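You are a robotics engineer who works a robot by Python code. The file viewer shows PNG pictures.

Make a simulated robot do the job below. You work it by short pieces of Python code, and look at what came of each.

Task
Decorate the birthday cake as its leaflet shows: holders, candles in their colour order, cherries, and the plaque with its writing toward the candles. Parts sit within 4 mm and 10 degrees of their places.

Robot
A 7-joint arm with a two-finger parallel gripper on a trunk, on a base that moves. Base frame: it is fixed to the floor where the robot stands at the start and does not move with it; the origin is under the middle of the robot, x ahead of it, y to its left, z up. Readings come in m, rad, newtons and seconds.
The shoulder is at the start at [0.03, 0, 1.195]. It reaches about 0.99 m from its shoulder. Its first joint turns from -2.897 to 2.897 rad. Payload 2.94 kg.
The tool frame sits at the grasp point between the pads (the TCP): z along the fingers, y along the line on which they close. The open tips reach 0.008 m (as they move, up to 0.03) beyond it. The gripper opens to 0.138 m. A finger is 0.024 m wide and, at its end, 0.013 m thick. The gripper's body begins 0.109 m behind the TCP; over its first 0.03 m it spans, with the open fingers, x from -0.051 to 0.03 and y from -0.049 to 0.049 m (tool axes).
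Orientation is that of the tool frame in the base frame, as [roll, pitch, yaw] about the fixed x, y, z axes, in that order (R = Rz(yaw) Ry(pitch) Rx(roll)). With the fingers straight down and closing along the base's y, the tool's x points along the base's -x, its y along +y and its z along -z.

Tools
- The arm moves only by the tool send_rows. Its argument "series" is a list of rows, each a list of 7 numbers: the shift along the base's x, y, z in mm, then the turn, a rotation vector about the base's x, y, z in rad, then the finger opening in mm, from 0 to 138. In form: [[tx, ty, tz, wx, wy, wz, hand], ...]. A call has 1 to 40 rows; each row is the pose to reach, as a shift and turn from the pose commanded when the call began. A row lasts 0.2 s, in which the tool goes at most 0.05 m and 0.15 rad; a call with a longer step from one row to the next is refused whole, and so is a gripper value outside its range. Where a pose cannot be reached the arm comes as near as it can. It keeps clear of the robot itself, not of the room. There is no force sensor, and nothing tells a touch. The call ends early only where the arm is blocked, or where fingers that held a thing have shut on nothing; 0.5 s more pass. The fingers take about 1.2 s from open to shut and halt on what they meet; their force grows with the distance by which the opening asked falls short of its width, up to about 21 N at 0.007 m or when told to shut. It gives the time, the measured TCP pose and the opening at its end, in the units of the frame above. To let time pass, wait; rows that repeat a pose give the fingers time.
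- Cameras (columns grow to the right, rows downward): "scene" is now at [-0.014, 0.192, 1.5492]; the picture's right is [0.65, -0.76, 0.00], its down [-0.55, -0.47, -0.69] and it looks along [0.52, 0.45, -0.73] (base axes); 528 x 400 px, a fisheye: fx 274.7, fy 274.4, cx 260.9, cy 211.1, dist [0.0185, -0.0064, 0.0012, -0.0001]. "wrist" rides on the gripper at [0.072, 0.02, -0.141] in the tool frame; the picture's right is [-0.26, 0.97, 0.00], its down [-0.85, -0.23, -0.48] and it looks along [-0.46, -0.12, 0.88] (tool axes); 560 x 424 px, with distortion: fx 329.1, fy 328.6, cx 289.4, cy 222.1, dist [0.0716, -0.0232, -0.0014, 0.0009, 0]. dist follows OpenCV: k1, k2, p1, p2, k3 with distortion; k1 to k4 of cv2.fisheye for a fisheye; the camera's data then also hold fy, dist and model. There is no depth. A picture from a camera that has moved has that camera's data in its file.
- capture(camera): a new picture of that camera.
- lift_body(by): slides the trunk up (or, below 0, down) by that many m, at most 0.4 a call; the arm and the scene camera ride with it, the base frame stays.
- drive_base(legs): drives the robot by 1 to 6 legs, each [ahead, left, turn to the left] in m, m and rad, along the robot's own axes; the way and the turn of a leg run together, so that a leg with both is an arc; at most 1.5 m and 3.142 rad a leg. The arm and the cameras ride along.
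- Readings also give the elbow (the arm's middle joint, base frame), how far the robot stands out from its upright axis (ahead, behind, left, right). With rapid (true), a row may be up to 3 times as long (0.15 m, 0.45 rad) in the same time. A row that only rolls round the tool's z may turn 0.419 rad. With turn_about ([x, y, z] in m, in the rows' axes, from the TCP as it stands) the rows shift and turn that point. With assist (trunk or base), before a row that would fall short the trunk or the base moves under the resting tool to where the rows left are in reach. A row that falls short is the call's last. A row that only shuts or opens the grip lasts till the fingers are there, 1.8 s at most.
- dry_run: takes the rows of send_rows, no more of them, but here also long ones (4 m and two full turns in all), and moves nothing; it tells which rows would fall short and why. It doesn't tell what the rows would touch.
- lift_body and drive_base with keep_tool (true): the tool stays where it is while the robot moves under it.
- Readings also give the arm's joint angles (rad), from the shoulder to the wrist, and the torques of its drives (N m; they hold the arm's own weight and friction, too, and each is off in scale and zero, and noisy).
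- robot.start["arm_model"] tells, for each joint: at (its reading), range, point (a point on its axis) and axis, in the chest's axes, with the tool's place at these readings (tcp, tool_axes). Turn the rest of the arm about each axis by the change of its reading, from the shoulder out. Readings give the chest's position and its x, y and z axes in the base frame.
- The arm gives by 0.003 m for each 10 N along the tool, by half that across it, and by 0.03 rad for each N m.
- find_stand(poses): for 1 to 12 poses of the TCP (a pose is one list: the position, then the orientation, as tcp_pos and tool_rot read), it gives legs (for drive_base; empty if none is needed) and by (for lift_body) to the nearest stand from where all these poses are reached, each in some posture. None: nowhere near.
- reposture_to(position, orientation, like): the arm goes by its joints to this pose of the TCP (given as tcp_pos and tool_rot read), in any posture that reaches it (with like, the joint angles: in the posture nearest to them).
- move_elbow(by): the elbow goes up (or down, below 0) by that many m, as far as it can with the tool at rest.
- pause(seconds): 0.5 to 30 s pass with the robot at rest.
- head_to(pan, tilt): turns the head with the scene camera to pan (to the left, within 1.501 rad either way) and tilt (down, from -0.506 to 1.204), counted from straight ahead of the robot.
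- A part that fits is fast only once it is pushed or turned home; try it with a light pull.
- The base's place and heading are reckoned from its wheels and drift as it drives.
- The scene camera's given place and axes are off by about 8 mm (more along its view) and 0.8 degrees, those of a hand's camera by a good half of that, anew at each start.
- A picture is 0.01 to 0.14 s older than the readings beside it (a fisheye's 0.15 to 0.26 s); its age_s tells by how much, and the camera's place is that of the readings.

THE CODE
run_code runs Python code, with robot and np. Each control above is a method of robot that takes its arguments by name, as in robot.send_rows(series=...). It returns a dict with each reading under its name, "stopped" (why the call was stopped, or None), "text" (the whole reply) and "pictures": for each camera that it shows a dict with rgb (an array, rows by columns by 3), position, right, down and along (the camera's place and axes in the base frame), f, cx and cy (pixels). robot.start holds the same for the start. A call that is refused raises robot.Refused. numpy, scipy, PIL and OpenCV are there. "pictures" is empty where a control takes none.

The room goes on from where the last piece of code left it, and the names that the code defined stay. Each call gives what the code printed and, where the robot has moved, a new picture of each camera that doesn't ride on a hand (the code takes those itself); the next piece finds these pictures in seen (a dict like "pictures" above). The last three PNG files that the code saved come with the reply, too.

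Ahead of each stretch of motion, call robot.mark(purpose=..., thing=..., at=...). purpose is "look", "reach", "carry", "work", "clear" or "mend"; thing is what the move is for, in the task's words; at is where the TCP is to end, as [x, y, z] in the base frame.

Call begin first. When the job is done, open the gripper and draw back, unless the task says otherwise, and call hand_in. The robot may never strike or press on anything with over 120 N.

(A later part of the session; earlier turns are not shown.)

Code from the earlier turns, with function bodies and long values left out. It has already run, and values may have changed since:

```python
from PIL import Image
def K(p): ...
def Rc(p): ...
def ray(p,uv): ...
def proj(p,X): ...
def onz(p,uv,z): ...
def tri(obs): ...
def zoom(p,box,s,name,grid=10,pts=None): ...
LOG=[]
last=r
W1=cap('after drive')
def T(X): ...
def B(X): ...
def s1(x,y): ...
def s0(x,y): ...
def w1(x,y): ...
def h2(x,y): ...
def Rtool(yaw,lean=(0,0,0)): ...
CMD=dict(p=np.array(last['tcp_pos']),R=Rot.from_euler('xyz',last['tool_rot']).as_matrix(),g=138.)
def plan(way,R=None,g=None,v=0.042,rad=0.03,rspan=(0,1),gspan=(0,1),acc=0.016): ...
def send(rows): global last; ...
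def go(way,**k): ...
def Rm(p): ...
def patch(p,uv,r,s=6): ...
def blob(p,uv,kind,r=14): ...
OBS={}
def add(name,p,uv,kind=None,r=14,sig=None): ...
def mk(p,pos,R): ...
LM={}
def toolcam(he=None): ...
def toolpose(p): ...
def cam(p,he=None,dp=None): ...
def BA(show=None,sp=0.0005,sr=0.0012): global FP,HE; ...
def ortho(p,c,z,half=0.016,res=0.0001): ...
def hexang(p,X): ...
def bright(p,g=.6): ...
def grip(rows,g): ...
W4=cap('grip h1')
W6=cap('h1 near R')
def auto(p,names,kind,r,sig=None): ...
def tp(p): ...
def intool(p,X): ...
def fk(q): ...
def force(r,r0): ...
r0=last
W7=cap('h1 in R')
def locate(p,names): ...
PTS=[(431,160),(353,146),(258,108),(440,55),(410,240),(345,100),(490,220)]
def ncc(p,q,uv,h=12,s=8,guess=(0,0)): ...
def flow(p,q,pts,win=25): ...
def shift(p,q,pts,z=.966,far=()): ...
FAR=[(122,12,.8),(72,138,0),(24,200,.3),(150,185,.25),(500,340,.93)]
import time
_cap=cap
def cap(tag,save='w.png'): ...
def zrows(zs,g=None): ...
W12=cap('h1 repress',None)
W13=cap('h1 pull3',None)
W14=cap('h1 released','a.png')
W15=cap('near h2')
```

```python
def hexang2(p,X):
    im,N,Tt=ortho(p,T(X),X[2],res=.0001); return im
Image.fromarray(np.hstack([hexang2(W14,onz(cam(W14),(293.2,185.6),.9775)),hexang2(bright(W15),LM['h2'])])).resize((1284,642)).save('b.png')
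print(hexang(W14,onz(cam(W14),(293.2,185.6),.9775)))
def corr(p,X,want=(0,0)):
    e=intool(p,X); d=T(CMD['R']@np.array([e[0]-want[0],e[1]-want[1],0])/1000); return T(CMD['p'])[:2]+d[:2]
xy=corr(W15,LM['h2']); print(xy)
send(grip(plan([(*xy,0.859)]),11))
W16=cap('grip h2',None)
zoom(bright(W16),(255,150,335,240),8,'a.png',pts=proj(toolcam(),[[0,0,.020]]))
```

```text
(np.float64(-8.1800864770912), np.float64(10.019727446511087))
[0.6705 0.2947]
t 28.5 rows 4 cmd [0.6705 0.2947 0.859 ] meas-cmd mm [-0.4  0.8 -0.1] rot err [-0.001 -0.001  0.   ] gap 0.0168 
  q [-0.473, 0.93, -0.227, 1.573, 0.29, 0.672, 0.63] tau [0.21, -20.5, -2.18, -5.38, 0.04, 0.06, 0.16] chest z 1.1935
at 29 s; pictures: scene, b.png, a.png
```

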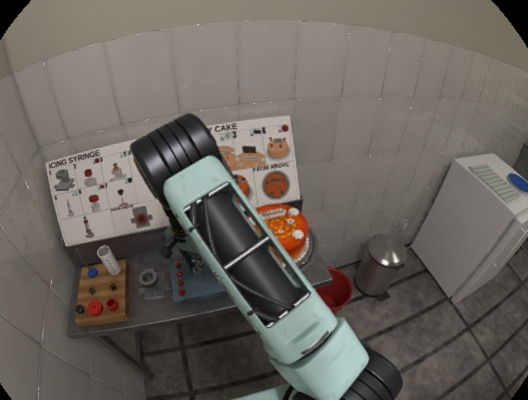

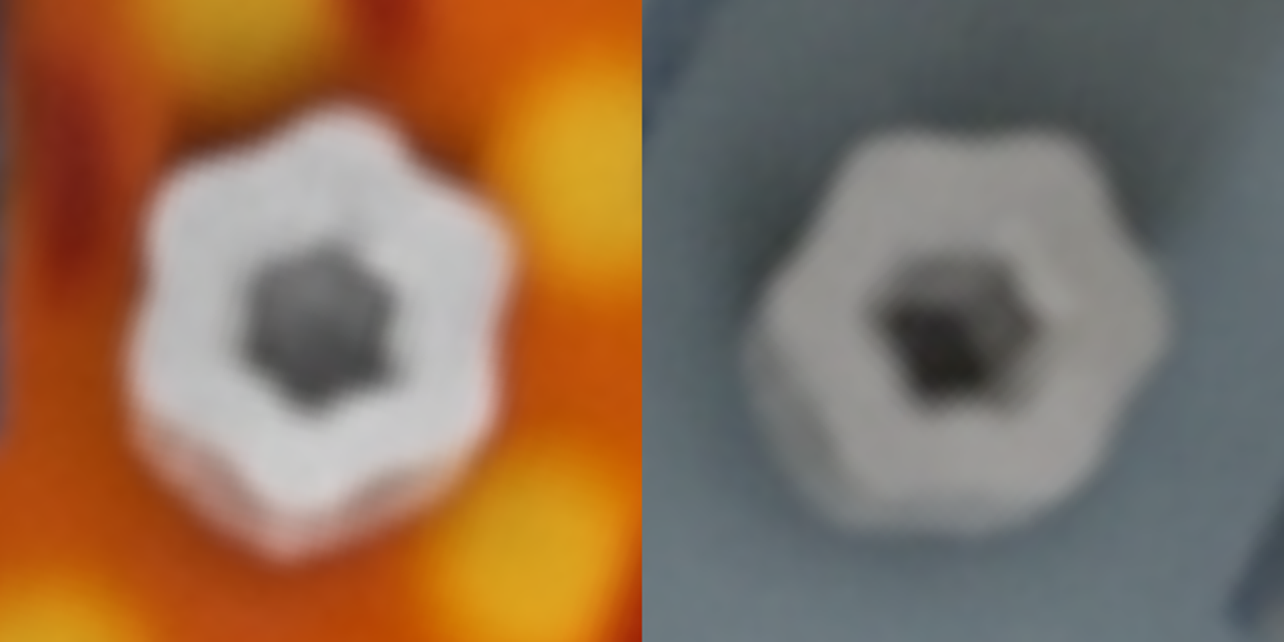

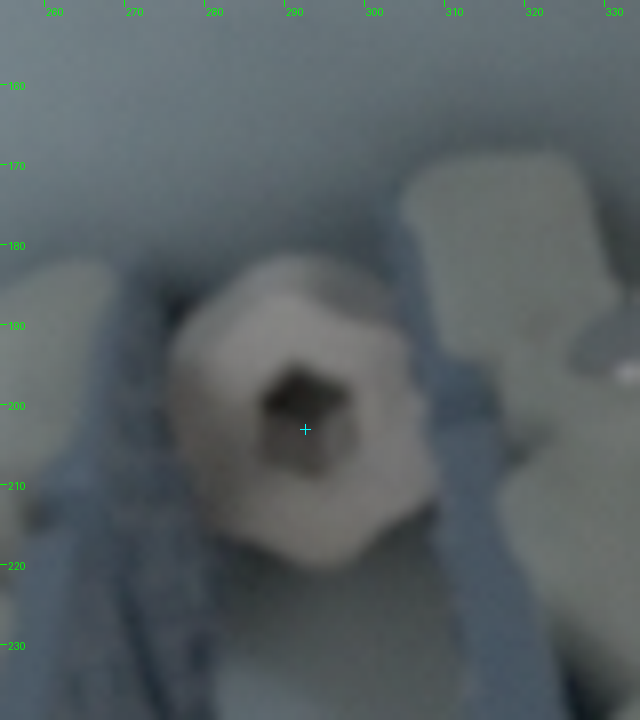

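```python
robot.mark(purpose='carry',thing='second holder',at=list(B((0.6425,0.0285,0.997))))
go([(*xy,0.96),(0.655,0.19,1.06),(0.6425,0.028,1.06),(0.6425,0.028,1.024)],R=Rtool(6),rad=[.05,.05,.025],rspan=(.12,.9))
W17=cap('h2 near M'); r0=last
auto(W17,['holeL'],'dark',9)
print(T(toolpose(W17)[0]))
zoom(W17,(255,140,335,240),10,'a.png',pts=np.r_[proj(toolcam(),[[0,0,z] for z in (.02,.05)]),proj(cam(W17),[LM['holeM']])])
```

```text
t 31.5 rows 13 cmd [0.6425 0.028  1.024 ] meas-cmd mm [-0.2 -0.6 -1.7] rot err [-0.002  0.003 -0.001] gap 0.0168 
  q [0.017, 0.536, -0.234, 1.73, 0.15, 0.897, -0.415] tau [-0.37, -17.43, -1.53, -6.55, 0.01, 0.0, 0.18] chest z 1.1938
holeL [354.4 197.3] 3.8
[0.6436 0.029  1.0227]
at 32 s; pictures: scene, w.png, a.png
```

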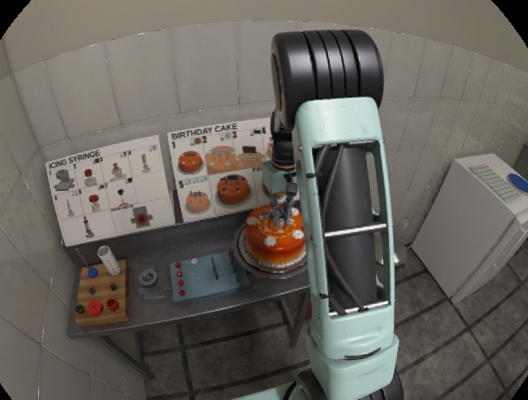

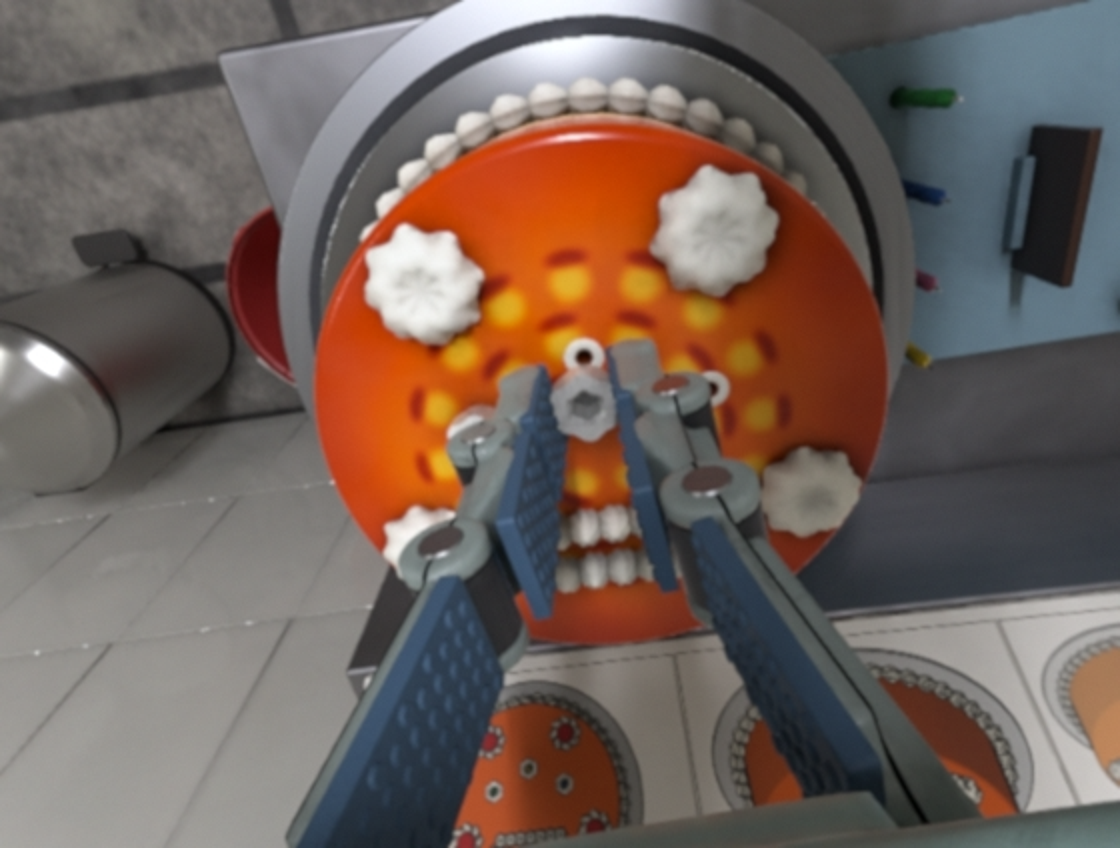

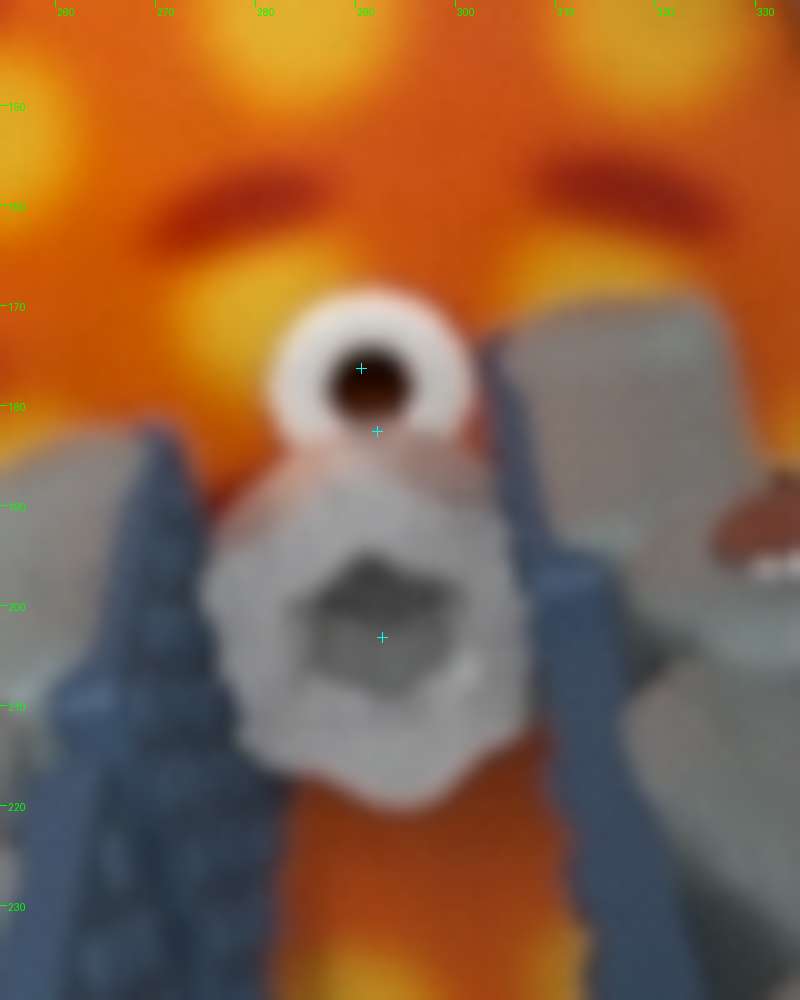

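```python
del OBS['holeL'][len(LOG)-1]
add('holeM',W17,(291.6,178.2),sig=.4);add('gtip',W17,h2(963,99));add('btip',W17,h2(951,199));add('gbase',W17,h2(900,97));add('corner',W17,h2(218,54));add('plqN',W17,h2(1102,128));add('plqF',W17,h2(1072,286))
robot.mark(purpose='work',thing='second holder',at=list(B((0.6425,0.0277,0.997))))
go([(0.6425,0.0277,1.019),(0.6425,0.0277,0.9935)],v=.007,acc=.005,rad=.002)
W18=cap('h2 in M'); print('F',force(last,r0),T(toolpose(W18)[0]),flow(W17,W18,[(293,203)],21))
```

```text
t 32.9 rows 6 cmd [0.6425 0.0277 0.9935] meas-cmd mm [-0.4  1.4  6. ] rot err [-0.    -0.002 -0.005] gap 0.0168 
  q [0.026, 0.576, -0.223, 1.745, 0.161, 0.838, -0.424] tau [-0.45, -10.7, -0.94, -3.61, 0.03, -0.45, 0.22] chest z 1.1954
F [  2.   -0.4 -14.3] [0.6428 0.0289 0.9989] [[0.2558 0.0796]]
at 33 s; pictures: scene, w.png
```

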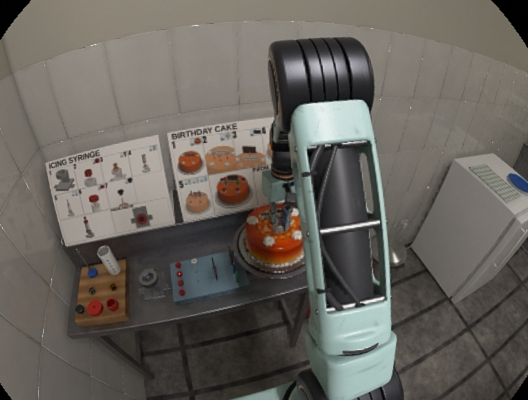

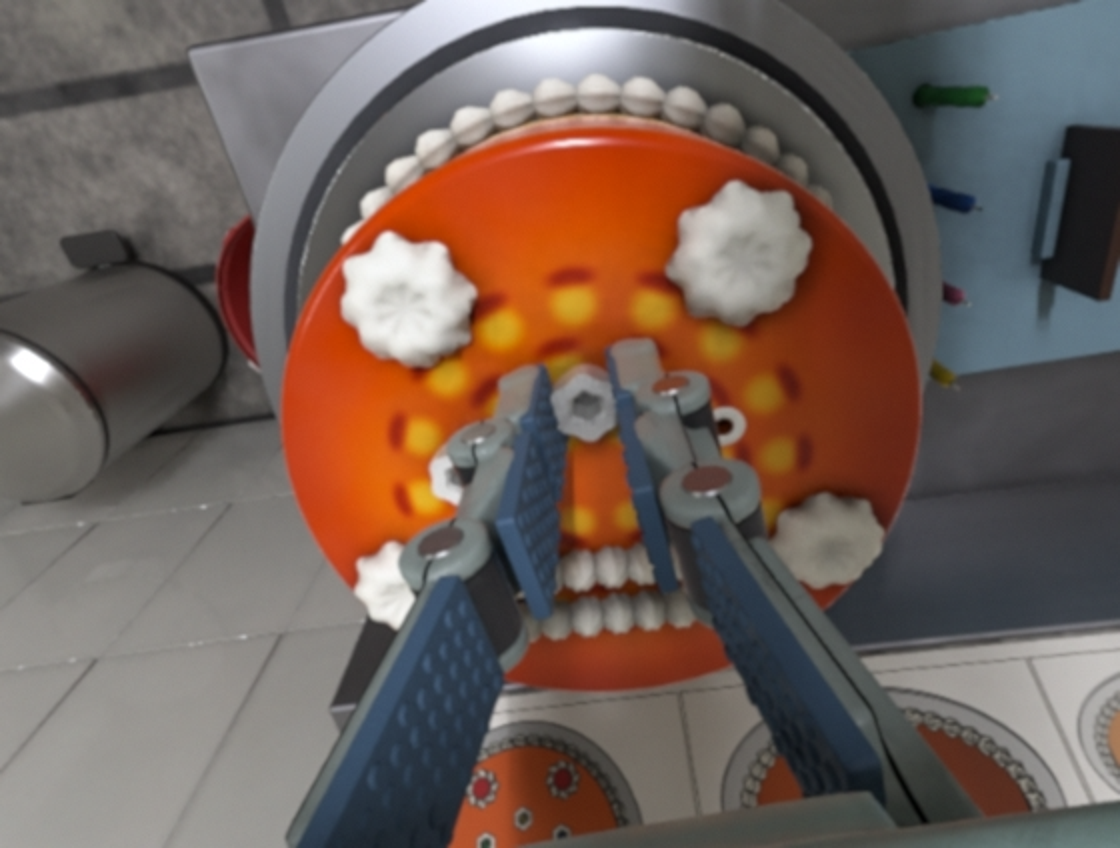

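```python
print(T(toolpose(W16)[0]))
robot.mark(purpose='clear',thing='second holder',at=list(B((0.6425,0.0277,1.03))))
send(zrows([0.9998])+zrows([0.9998],26)+zrows([1.008,1.027],26))
W19=cap('h2 released','a.png')
robot.mark(purpose='reach',thing='third holder',at=list(B((0.7065,0.297,0.859))))
go([(0.6425,0.0277,1.055),(0.700,0.295,1.055),(0.7065,0.295,0.885)],R=Rtool(-30),g=34,rad=[.025,.10])
W20=cap('near h3',None)
zoom(bright(W20),(255,145,355,245),8,'b.png',pts=proj(toolcam(),[[0,0,.0455]]))
```

```text
[0.6702 0.2968 0.8581]
t 34.5 rows 4 cmd [0.6425 0.0277 1.027 ] meas-cmd mm [ 0.2  0.4 -2.2] rot err [-0.    -0.002 -0.005] gap 0.0264 
  q [0.021, 0.529, -0.23, 1.73, 0.147, 0.901, -0.414] tau [0.13, -16.66, -1.35, -6.87, 0.02, 0.12, 0.11] chest z 1.1956
t 37.5 rows 13 cmd [0.7065 0.295  0.885 ] meas-cmd mm [ 1.4 -0.4 -2.3] rot err [ 0.002 -0.002  0.003] gap 0.0324 
  q [-0.452, 0.955, -0.248, 1.424, 0.288, 0.796, 0.623] tau [0.0, -21.83, -1.96, -5.71, 0.09, -0.12, 0.11] chest z 1.1953
at 37 s; pictures: scene, a.png, b.png
```

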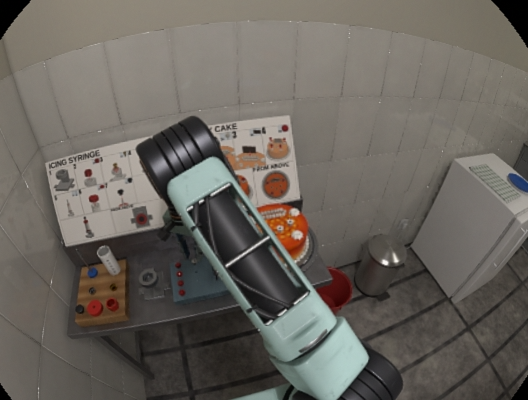

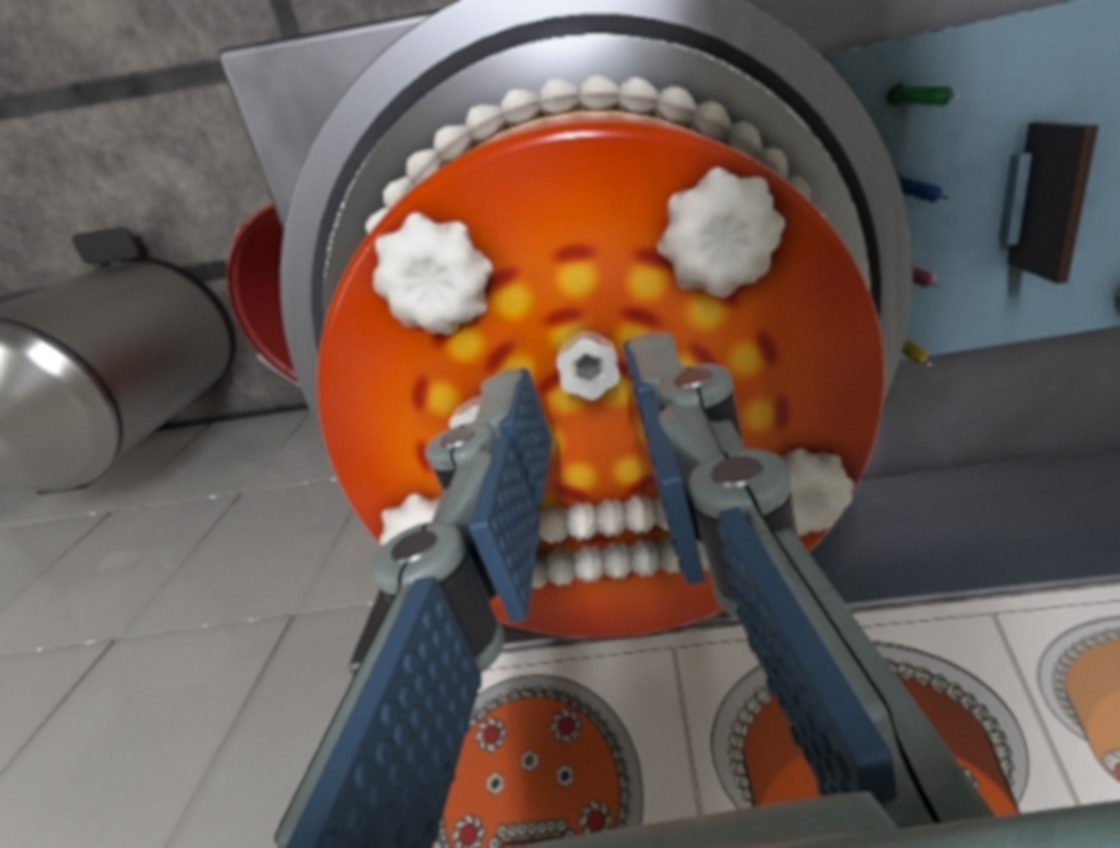

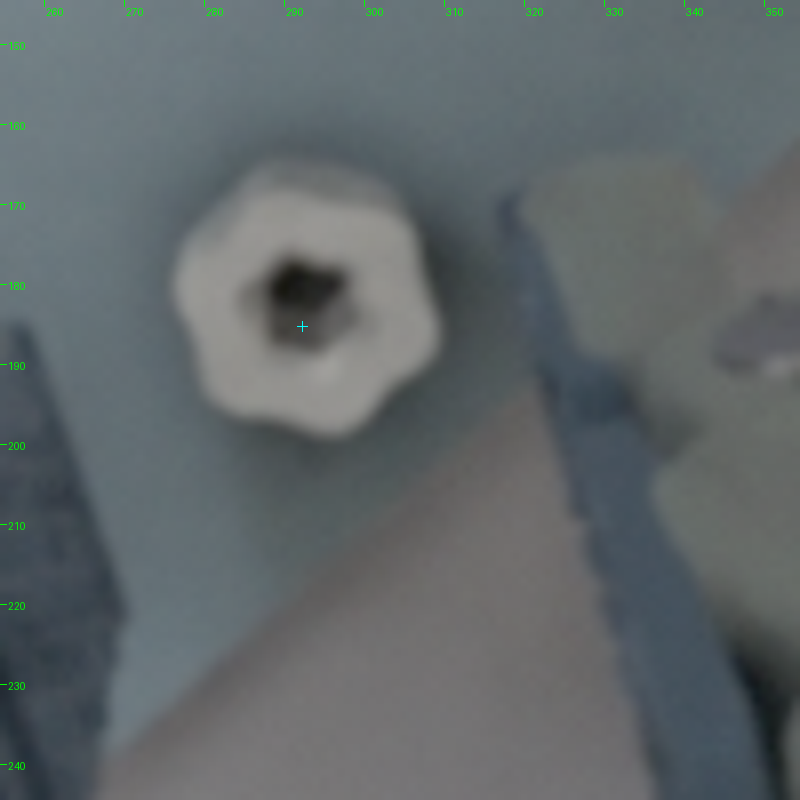

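```python
X=onz(cam(W20),(293,183.7),.838); xy=corr(W20,X); print(T(X),intool(W20,X),xy)
# cake angle from a picture, against picture W6
CC=np.array([0.6725,0.0285])
def rotc(X,a): 
    X=np.array(X,float); c,s=np.cos(np.radians(a)),np.sin(np.radians(a)); Y=X.copy(); Y[...,:2]=(X[...,:2]-CC)@np.array([[c,s],[-s,c]])+CC; return Y
def ros(p,uvs,z=.971,r=45):
    return [T(onz(cam(p),blob(p,u,'white',r)[0],z)) for u in uvs]
for p,u in ((W6,[h2(520,198),h2(835,103)]),(W14,[h2(522,204),h2(836,104)]),(W17,[h2(424,284),h2(716,229)]),(W19,[h2(431,273),h2(722,232)])):
    a,b=[T(onz(cam(p),q,.971)) for q in u]; print(p['tag'],a,b,np.degrees(np.arctan2(-(b-a)[0],(b-a)[1])))
send(grip(plan([(*xy,0.8585)]),11))
W21=cap('grip h3',None)
zoom(bright(W21),(255,150,335,240),8,'a.png',pts=proj(toolcam(),[[0,0,.020]]))
print(rotc(T(LM['holeL']),1.7))
```

```text
[0.7068 0.2976 0.838 ] [ 1.015   0.6917 45.2605] [0.706  0.2961]
h1 near R [ 0.6098 -0.0134  0.971 ] [0.6103 0.0705 0.971 ] -0.3719499850452303
h1 released [ 0.6107 -0.0144  0.971 ] [0.6099 0.0695 0.971 ] 0.5623646818893894
h2 near M [ 0.6116 -0.013   0.971 ] [0.6104 0.071  0.971 ] 0.8272378562936915
h2 released [ 0.6089 -0.0121  0.971 ] [0.6117 0.0722 0.971 ] -1.8606124506393742
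t 39.3 rows 4 cmd [0.706  0.2961 0.8585] meas-cmd mm [-0.3 -1.1 -1.7] rot err [ 0.003 -0.003  0.003] gap 0.017 
  q [-0.445, 1.002, -0.236, 1.415, 0.295, 0.756, 0.62] tau [0.1, -21.59, -2.07, -5.91, 0.08, -0.03, 0.11] chest z 1.1953
[0.6593 0.066  0.9649]
at 39 s; pictures: scene, a.png
```

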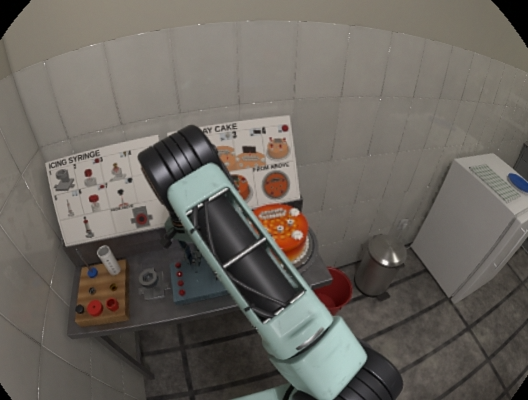

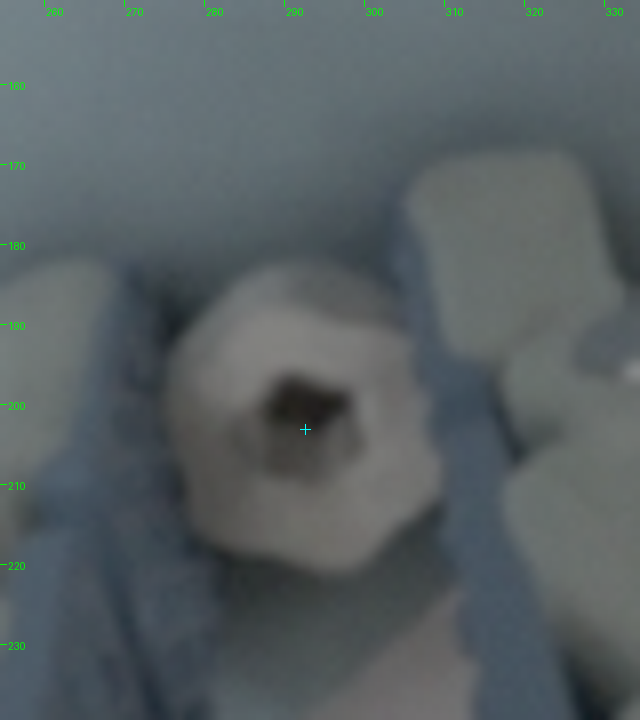

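```python
def idx(p): return [i for i,q in enumerate(LOG) if q is p][0]
for k in ('holeL','holeM','holeR'):
    for i in list(OBS[k]):
        if i>idx(W6): del OBS[k][i]
robot.mark(purpose='carry',thing='third holder',at=list(B((0.6618,0.0668,0.997))))
go([(*xy,0.96),(0.68,0.2,1.06),(0.6618,0.0662,1.06),(0.6618,0.0662,1.024)],R=Rtool(-2),rad=[.05,.05,.025],rspan=(.12,.9))
W22=cap('h3 near L'); r0=last
print(T(toolpose(W22)[0]))
zoom(W22,(255,140,335,240),10,'a.png',pts=proj(toolcam(),[[0,0,z] for z in (.02,.0575)]))
```

```text
t 42.2 rows 12 cmd [0.6618 0.0662 1.024 ] meas-cmd mm [ 0.7  0.2 -2.7] rot err [-0.002  0.003  0.001] gap 0.017 
  q [-0.066, 0.569, -0.248, 1.676, 0.164, 0.922, -0.208] tau [-0.33, -17.06, -1.56, -6.92, 0.05, 0.05, 0.15] chest z 1.1951
[0.6626 0.0672 1.0231]
at 42 s; pictures: scene, w.png, a.png
```

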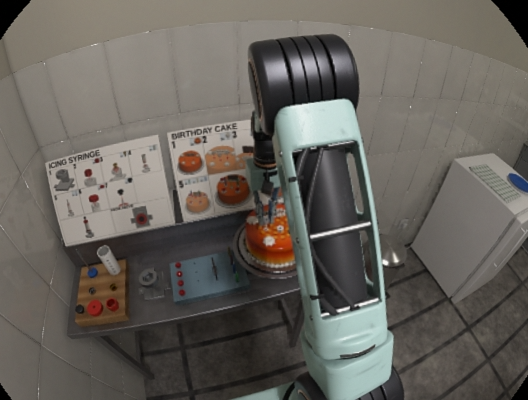

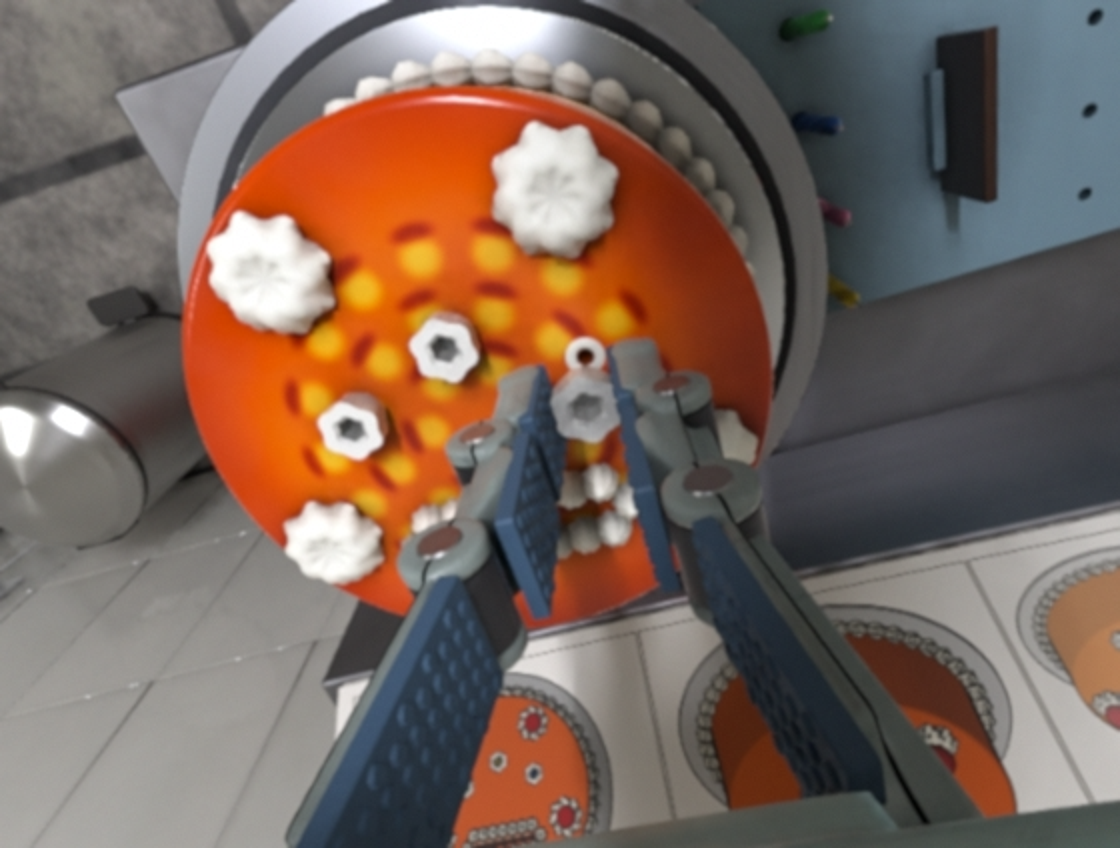

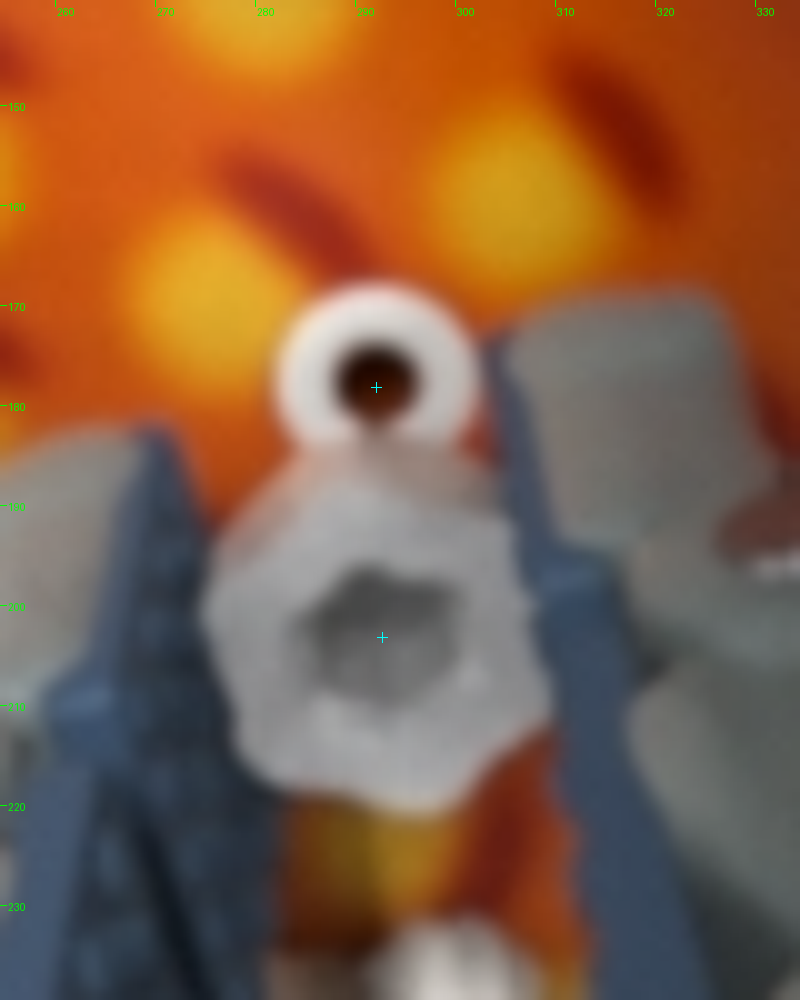

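```python
robot.mark(purpose='work',thing='third holder',at=list(B((0.6618,0.0662,0.997))))
go([(0.6616,0.0661,1.019),(0.6616,0.0661,0.994)],v=.007,acc=.005,rad=.002)
W23=cap('h3 in L'); print('F',force(last,r0),T(toolpose(W23)[0]),flow(W22,W23,[(293,203)],21))
zoom(bright(W22),(380,0,560,160),6,'a.png'); zoom(bright(W19),(430,30,560,190),6,'b.png')
```

```text
t 43.8 rows 6 cmd [0.6616 0.0661 0.994 ] meas-cmd mm [-0.4  0.1  1.6] rot err [-0.003 -0.001 -0.002] gap 0.0168 
  q [-0.059, 0.609, -0.236, 1.693, 0.175, 0.862, -0.215] tau [0.07, -12.2, -1.05, -4.12, 0.1, -0.41, 0.11] chest z 1.1946
F [  0.5  -0.4 -10. ] [0.6623 0.0665 0.9983] [[-0.1044  0.2632]]
at 44 s; pictures: scene, w.png, a.png, b.png
```

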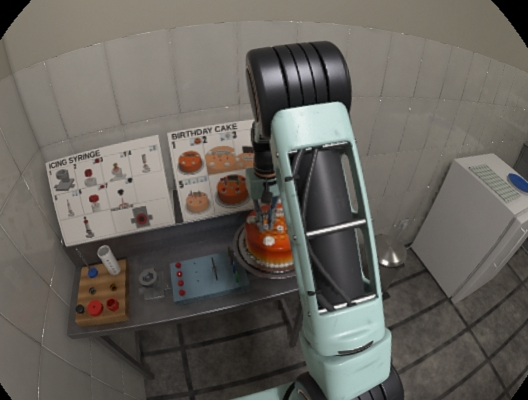

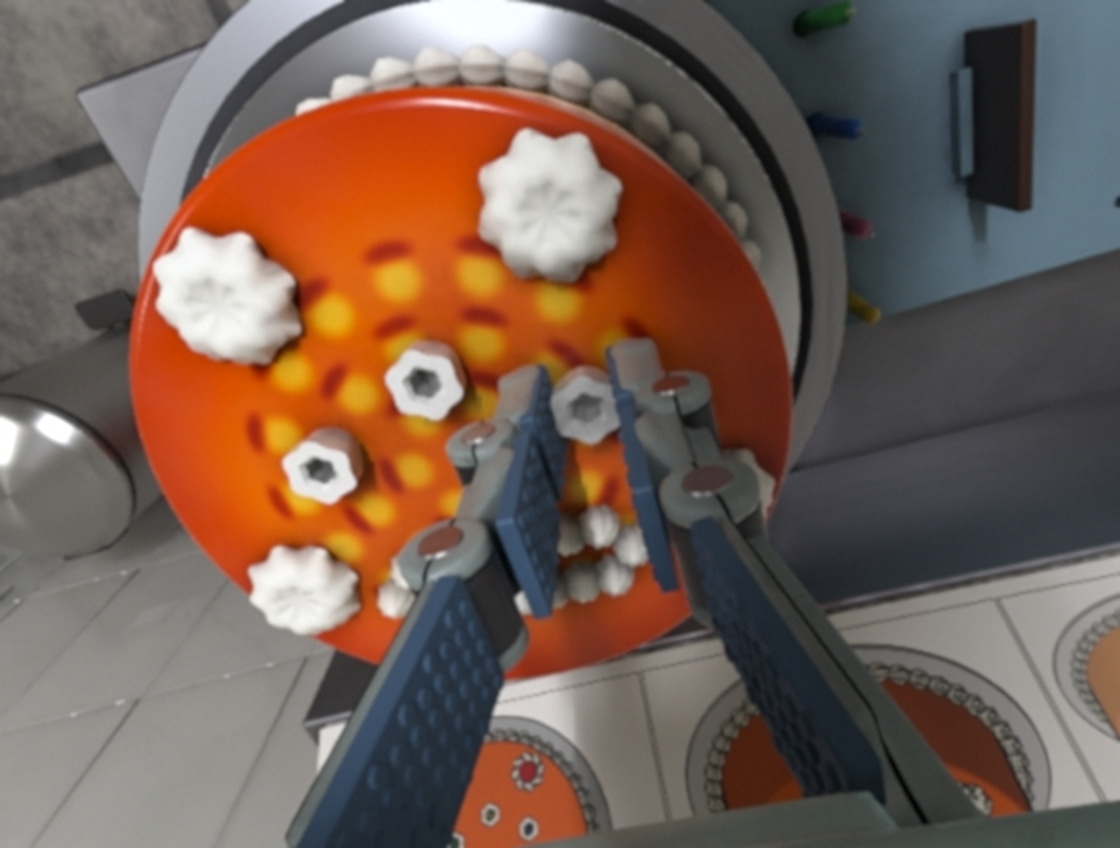

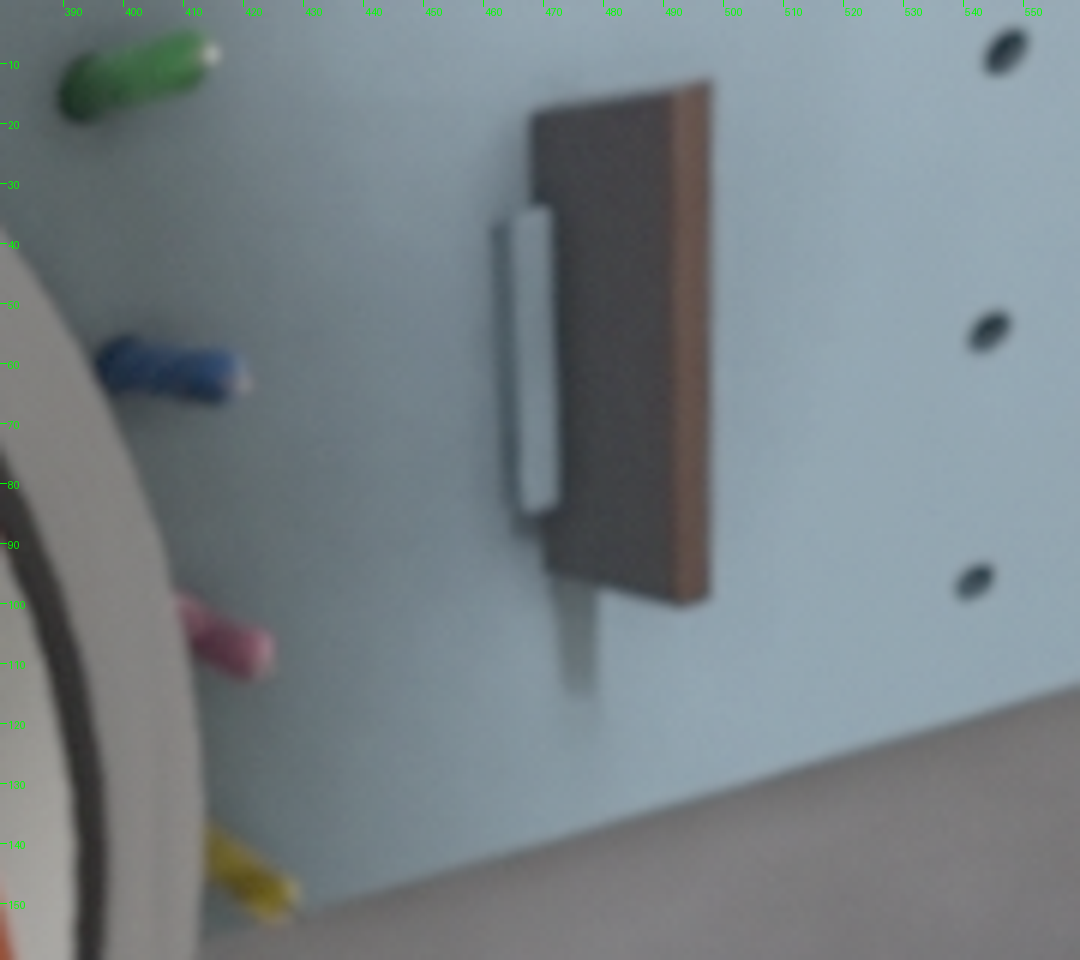

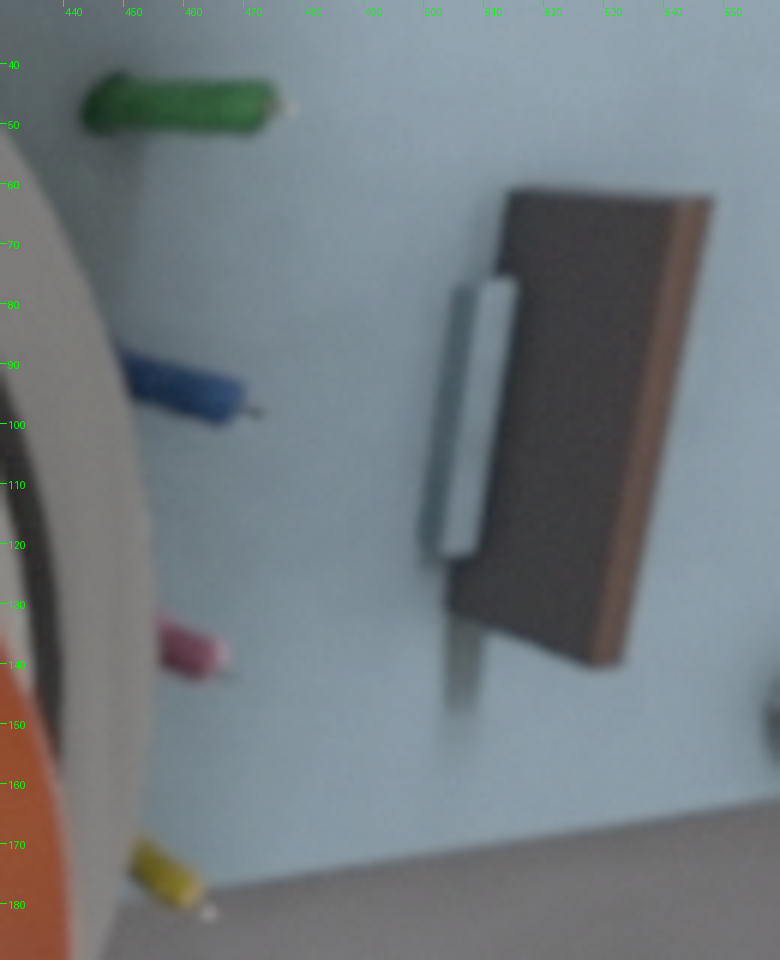

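```python
robot.mark(purpose='clear',thing='third holder',at=list(B((0.6616,0.0661,1.03))))
send(zrows([0.9988])+zrows([0.9988],25)+zrows([1.008,1.027],25))
W24=cap('h3 released','a.png')
robot.mark(purpose='reach',thing='plaque',at=list(B((0.6523,0.2368,0.877))))
go([(0.6616,0.0661,1.05),(0.6523,0.2355,1.05),(0.6523,0.2355,0.91)],R=Rtool(0),g=25,rad=[.02,.07])
W25=cap('near plaque')
zoom(bright(W25),(235,110,355,260),7,'b.png',pts=proj(toolcam(),[[x,0,.0435] for x in(-.032,0,.032)]))
```

```text
t 45.2 rows 4 cmd [0.6616 0.0661 1.027 ] meas-cmd mm [-0.2  0.1 -2.8] rot err [-0.003 -0.001 -0.002] gap 0.025 
  q [-0.065, 0.562, -0.243, 1.677, 0.161, 0.923, -0.204] tau [0.04, -18.03, -1.87, -6.31, -0.04, 0.1, 0.18] chest z 1.1932
t 47.6 rows 10 cmd [0.6523 0.2355 0.91  ] meas-cmd mm [0.7 0.3 0. ] rot err [-0.003  0.006 -0.002] gap 0.025 
  q [-0.321, 0.757, -0.143, 1.717, 0.157, 0.682, 0.094] tau [0.4, -19.78, -1.11, -5.37, 0.14, -0.02, 0.12] chest z 1.1932
at 48 s; pictures: scene, a.png, w.png, b.png
```

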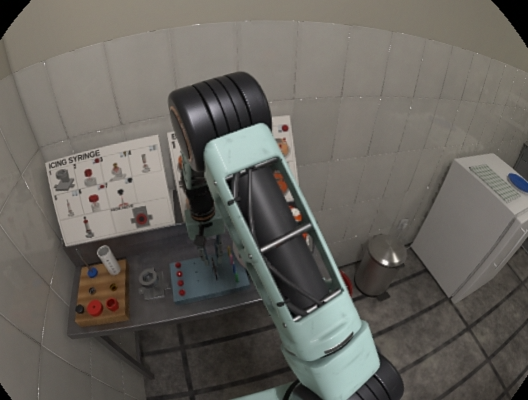

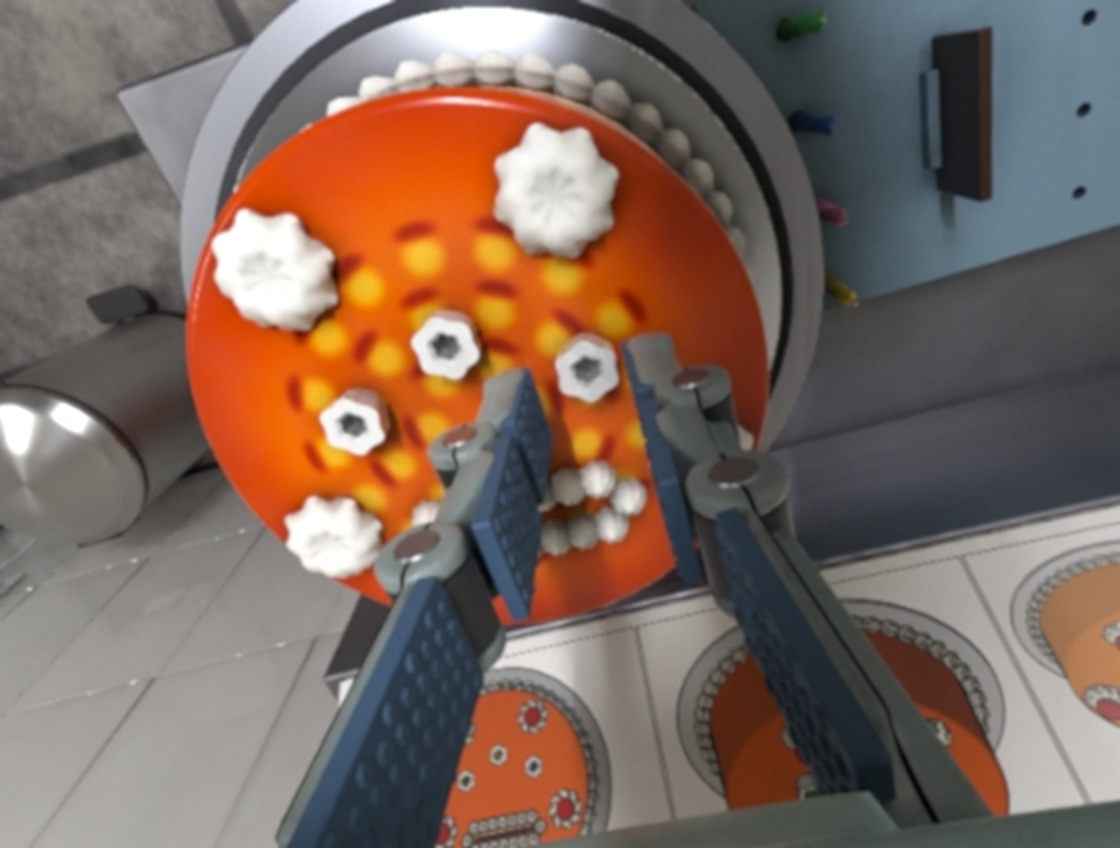

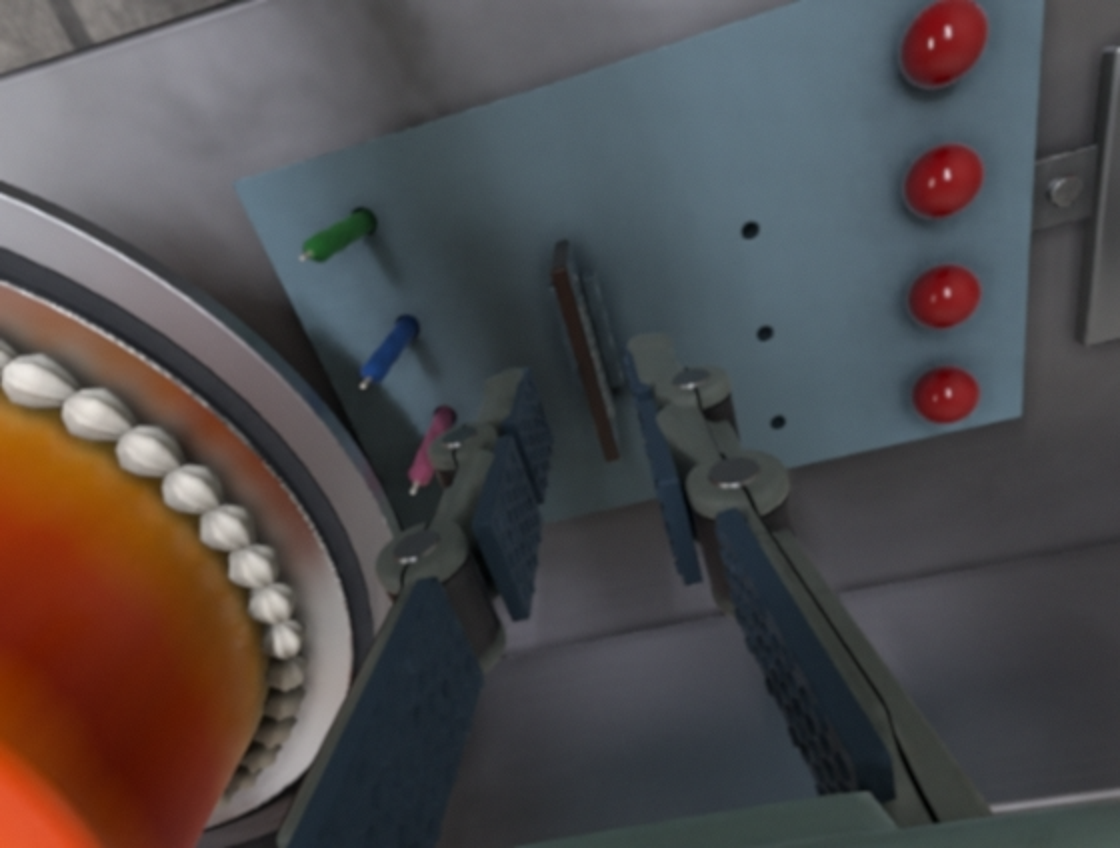

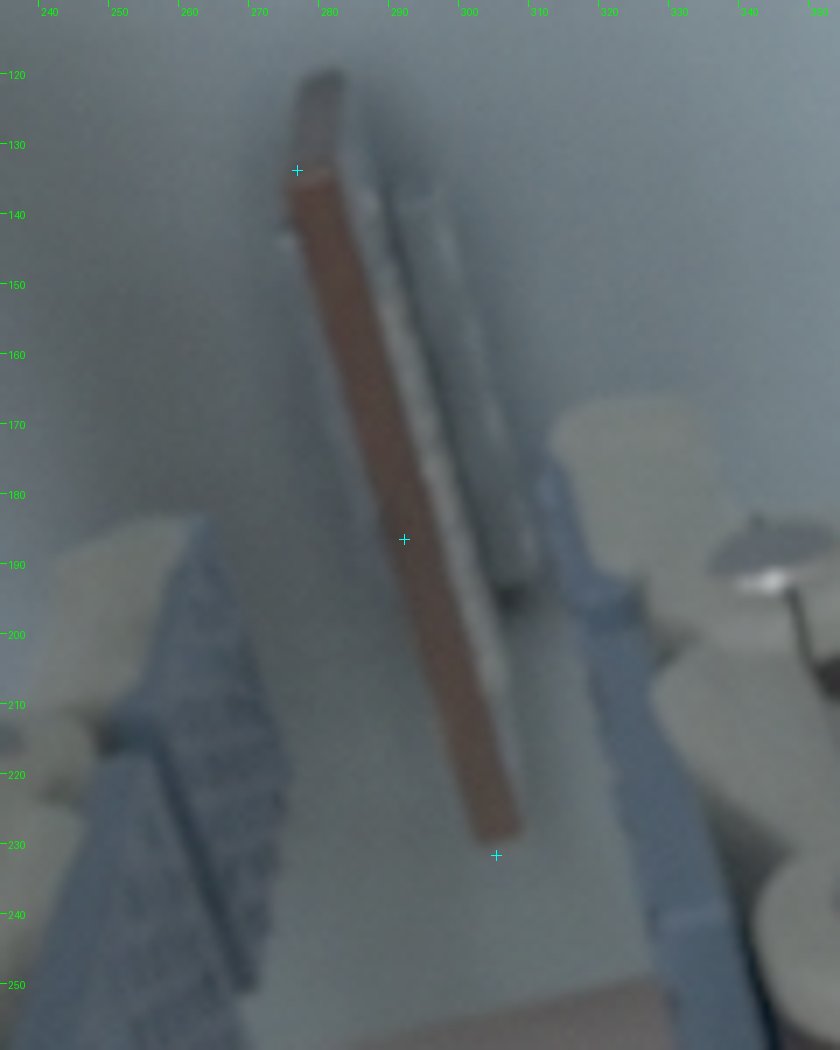

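```python
a,b=[onz(cam(W25),u,.8645) for u in ((278.6,134.8),(305.8,229.5))]; print(T(a),T(b),intool(W25,a),intool(W25,b))
xy=corr(W25,(a+b)/2); print(xy)
send(grip(plan([(*xy,0.878)],g=18),0))
W26=cap('grip plaque')
zoom(bright(W26),(235,120,355,270),7,'b.png',pts=proj(toolcam(),[[x,0,z] for x in(-.031,0,.031) for z in (.0125,.052)]))
print(T(toolpose(W26)[0]))
a,b=[T(onz(cam(W24),q,.971)) for q in (h2(274,269),h2(556,191))]; print(a,b,np.degrees(np.arctan2(-(b-a)[0],(b-a)[1])))
print([T(onz(cam(W24),q,.9775)) for q in (h2(353,425),h2(446,347),h2(587,370))])
print([T(onz(cam(W14),q,.971)) for q in (h2(623,503),h2(857,448))])
```

```text
[0.6213 0.2383 0.8645] [0.6838 0.2382 0.8645] [30.7975  0.4616 45.8947] [-31.6803   0.3812  45.6081]
[0.6527 0.2359]
t 49.3 rows 4 cmd [0.6527 0.2359 0.878 ] meas-cmd mm [-2.4 -0.1 -0.7] rot err [-0.001  0.004 -0.002] gap 0.0052 
  q [-0.312, 0.822, -0.131, 1.714, 0.166, 0.621, 0.089] tau [-0.1, -19.32, -1.26, -5.15, 0.08, 0.01, 0.17] chest z 1.1932
[0.6515 0.2368 0.877 ]
[ 0.6088 -0.0101  0.971 ] [0.6125 0.074  0.971 ] -2.5124890769711397
[array([ 0.6584, -0.0084,  0.9775]), array([0.6431, 0.0296, 0.9775]), array([0.6626, 0.0675, 0.9775])]
[array([ 0.713 , -0.0106,  0.971 ]), array([0.7123, 0.0681, 0.971 ])]
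at 49 s; pictures: scene, w.png, b.png
```

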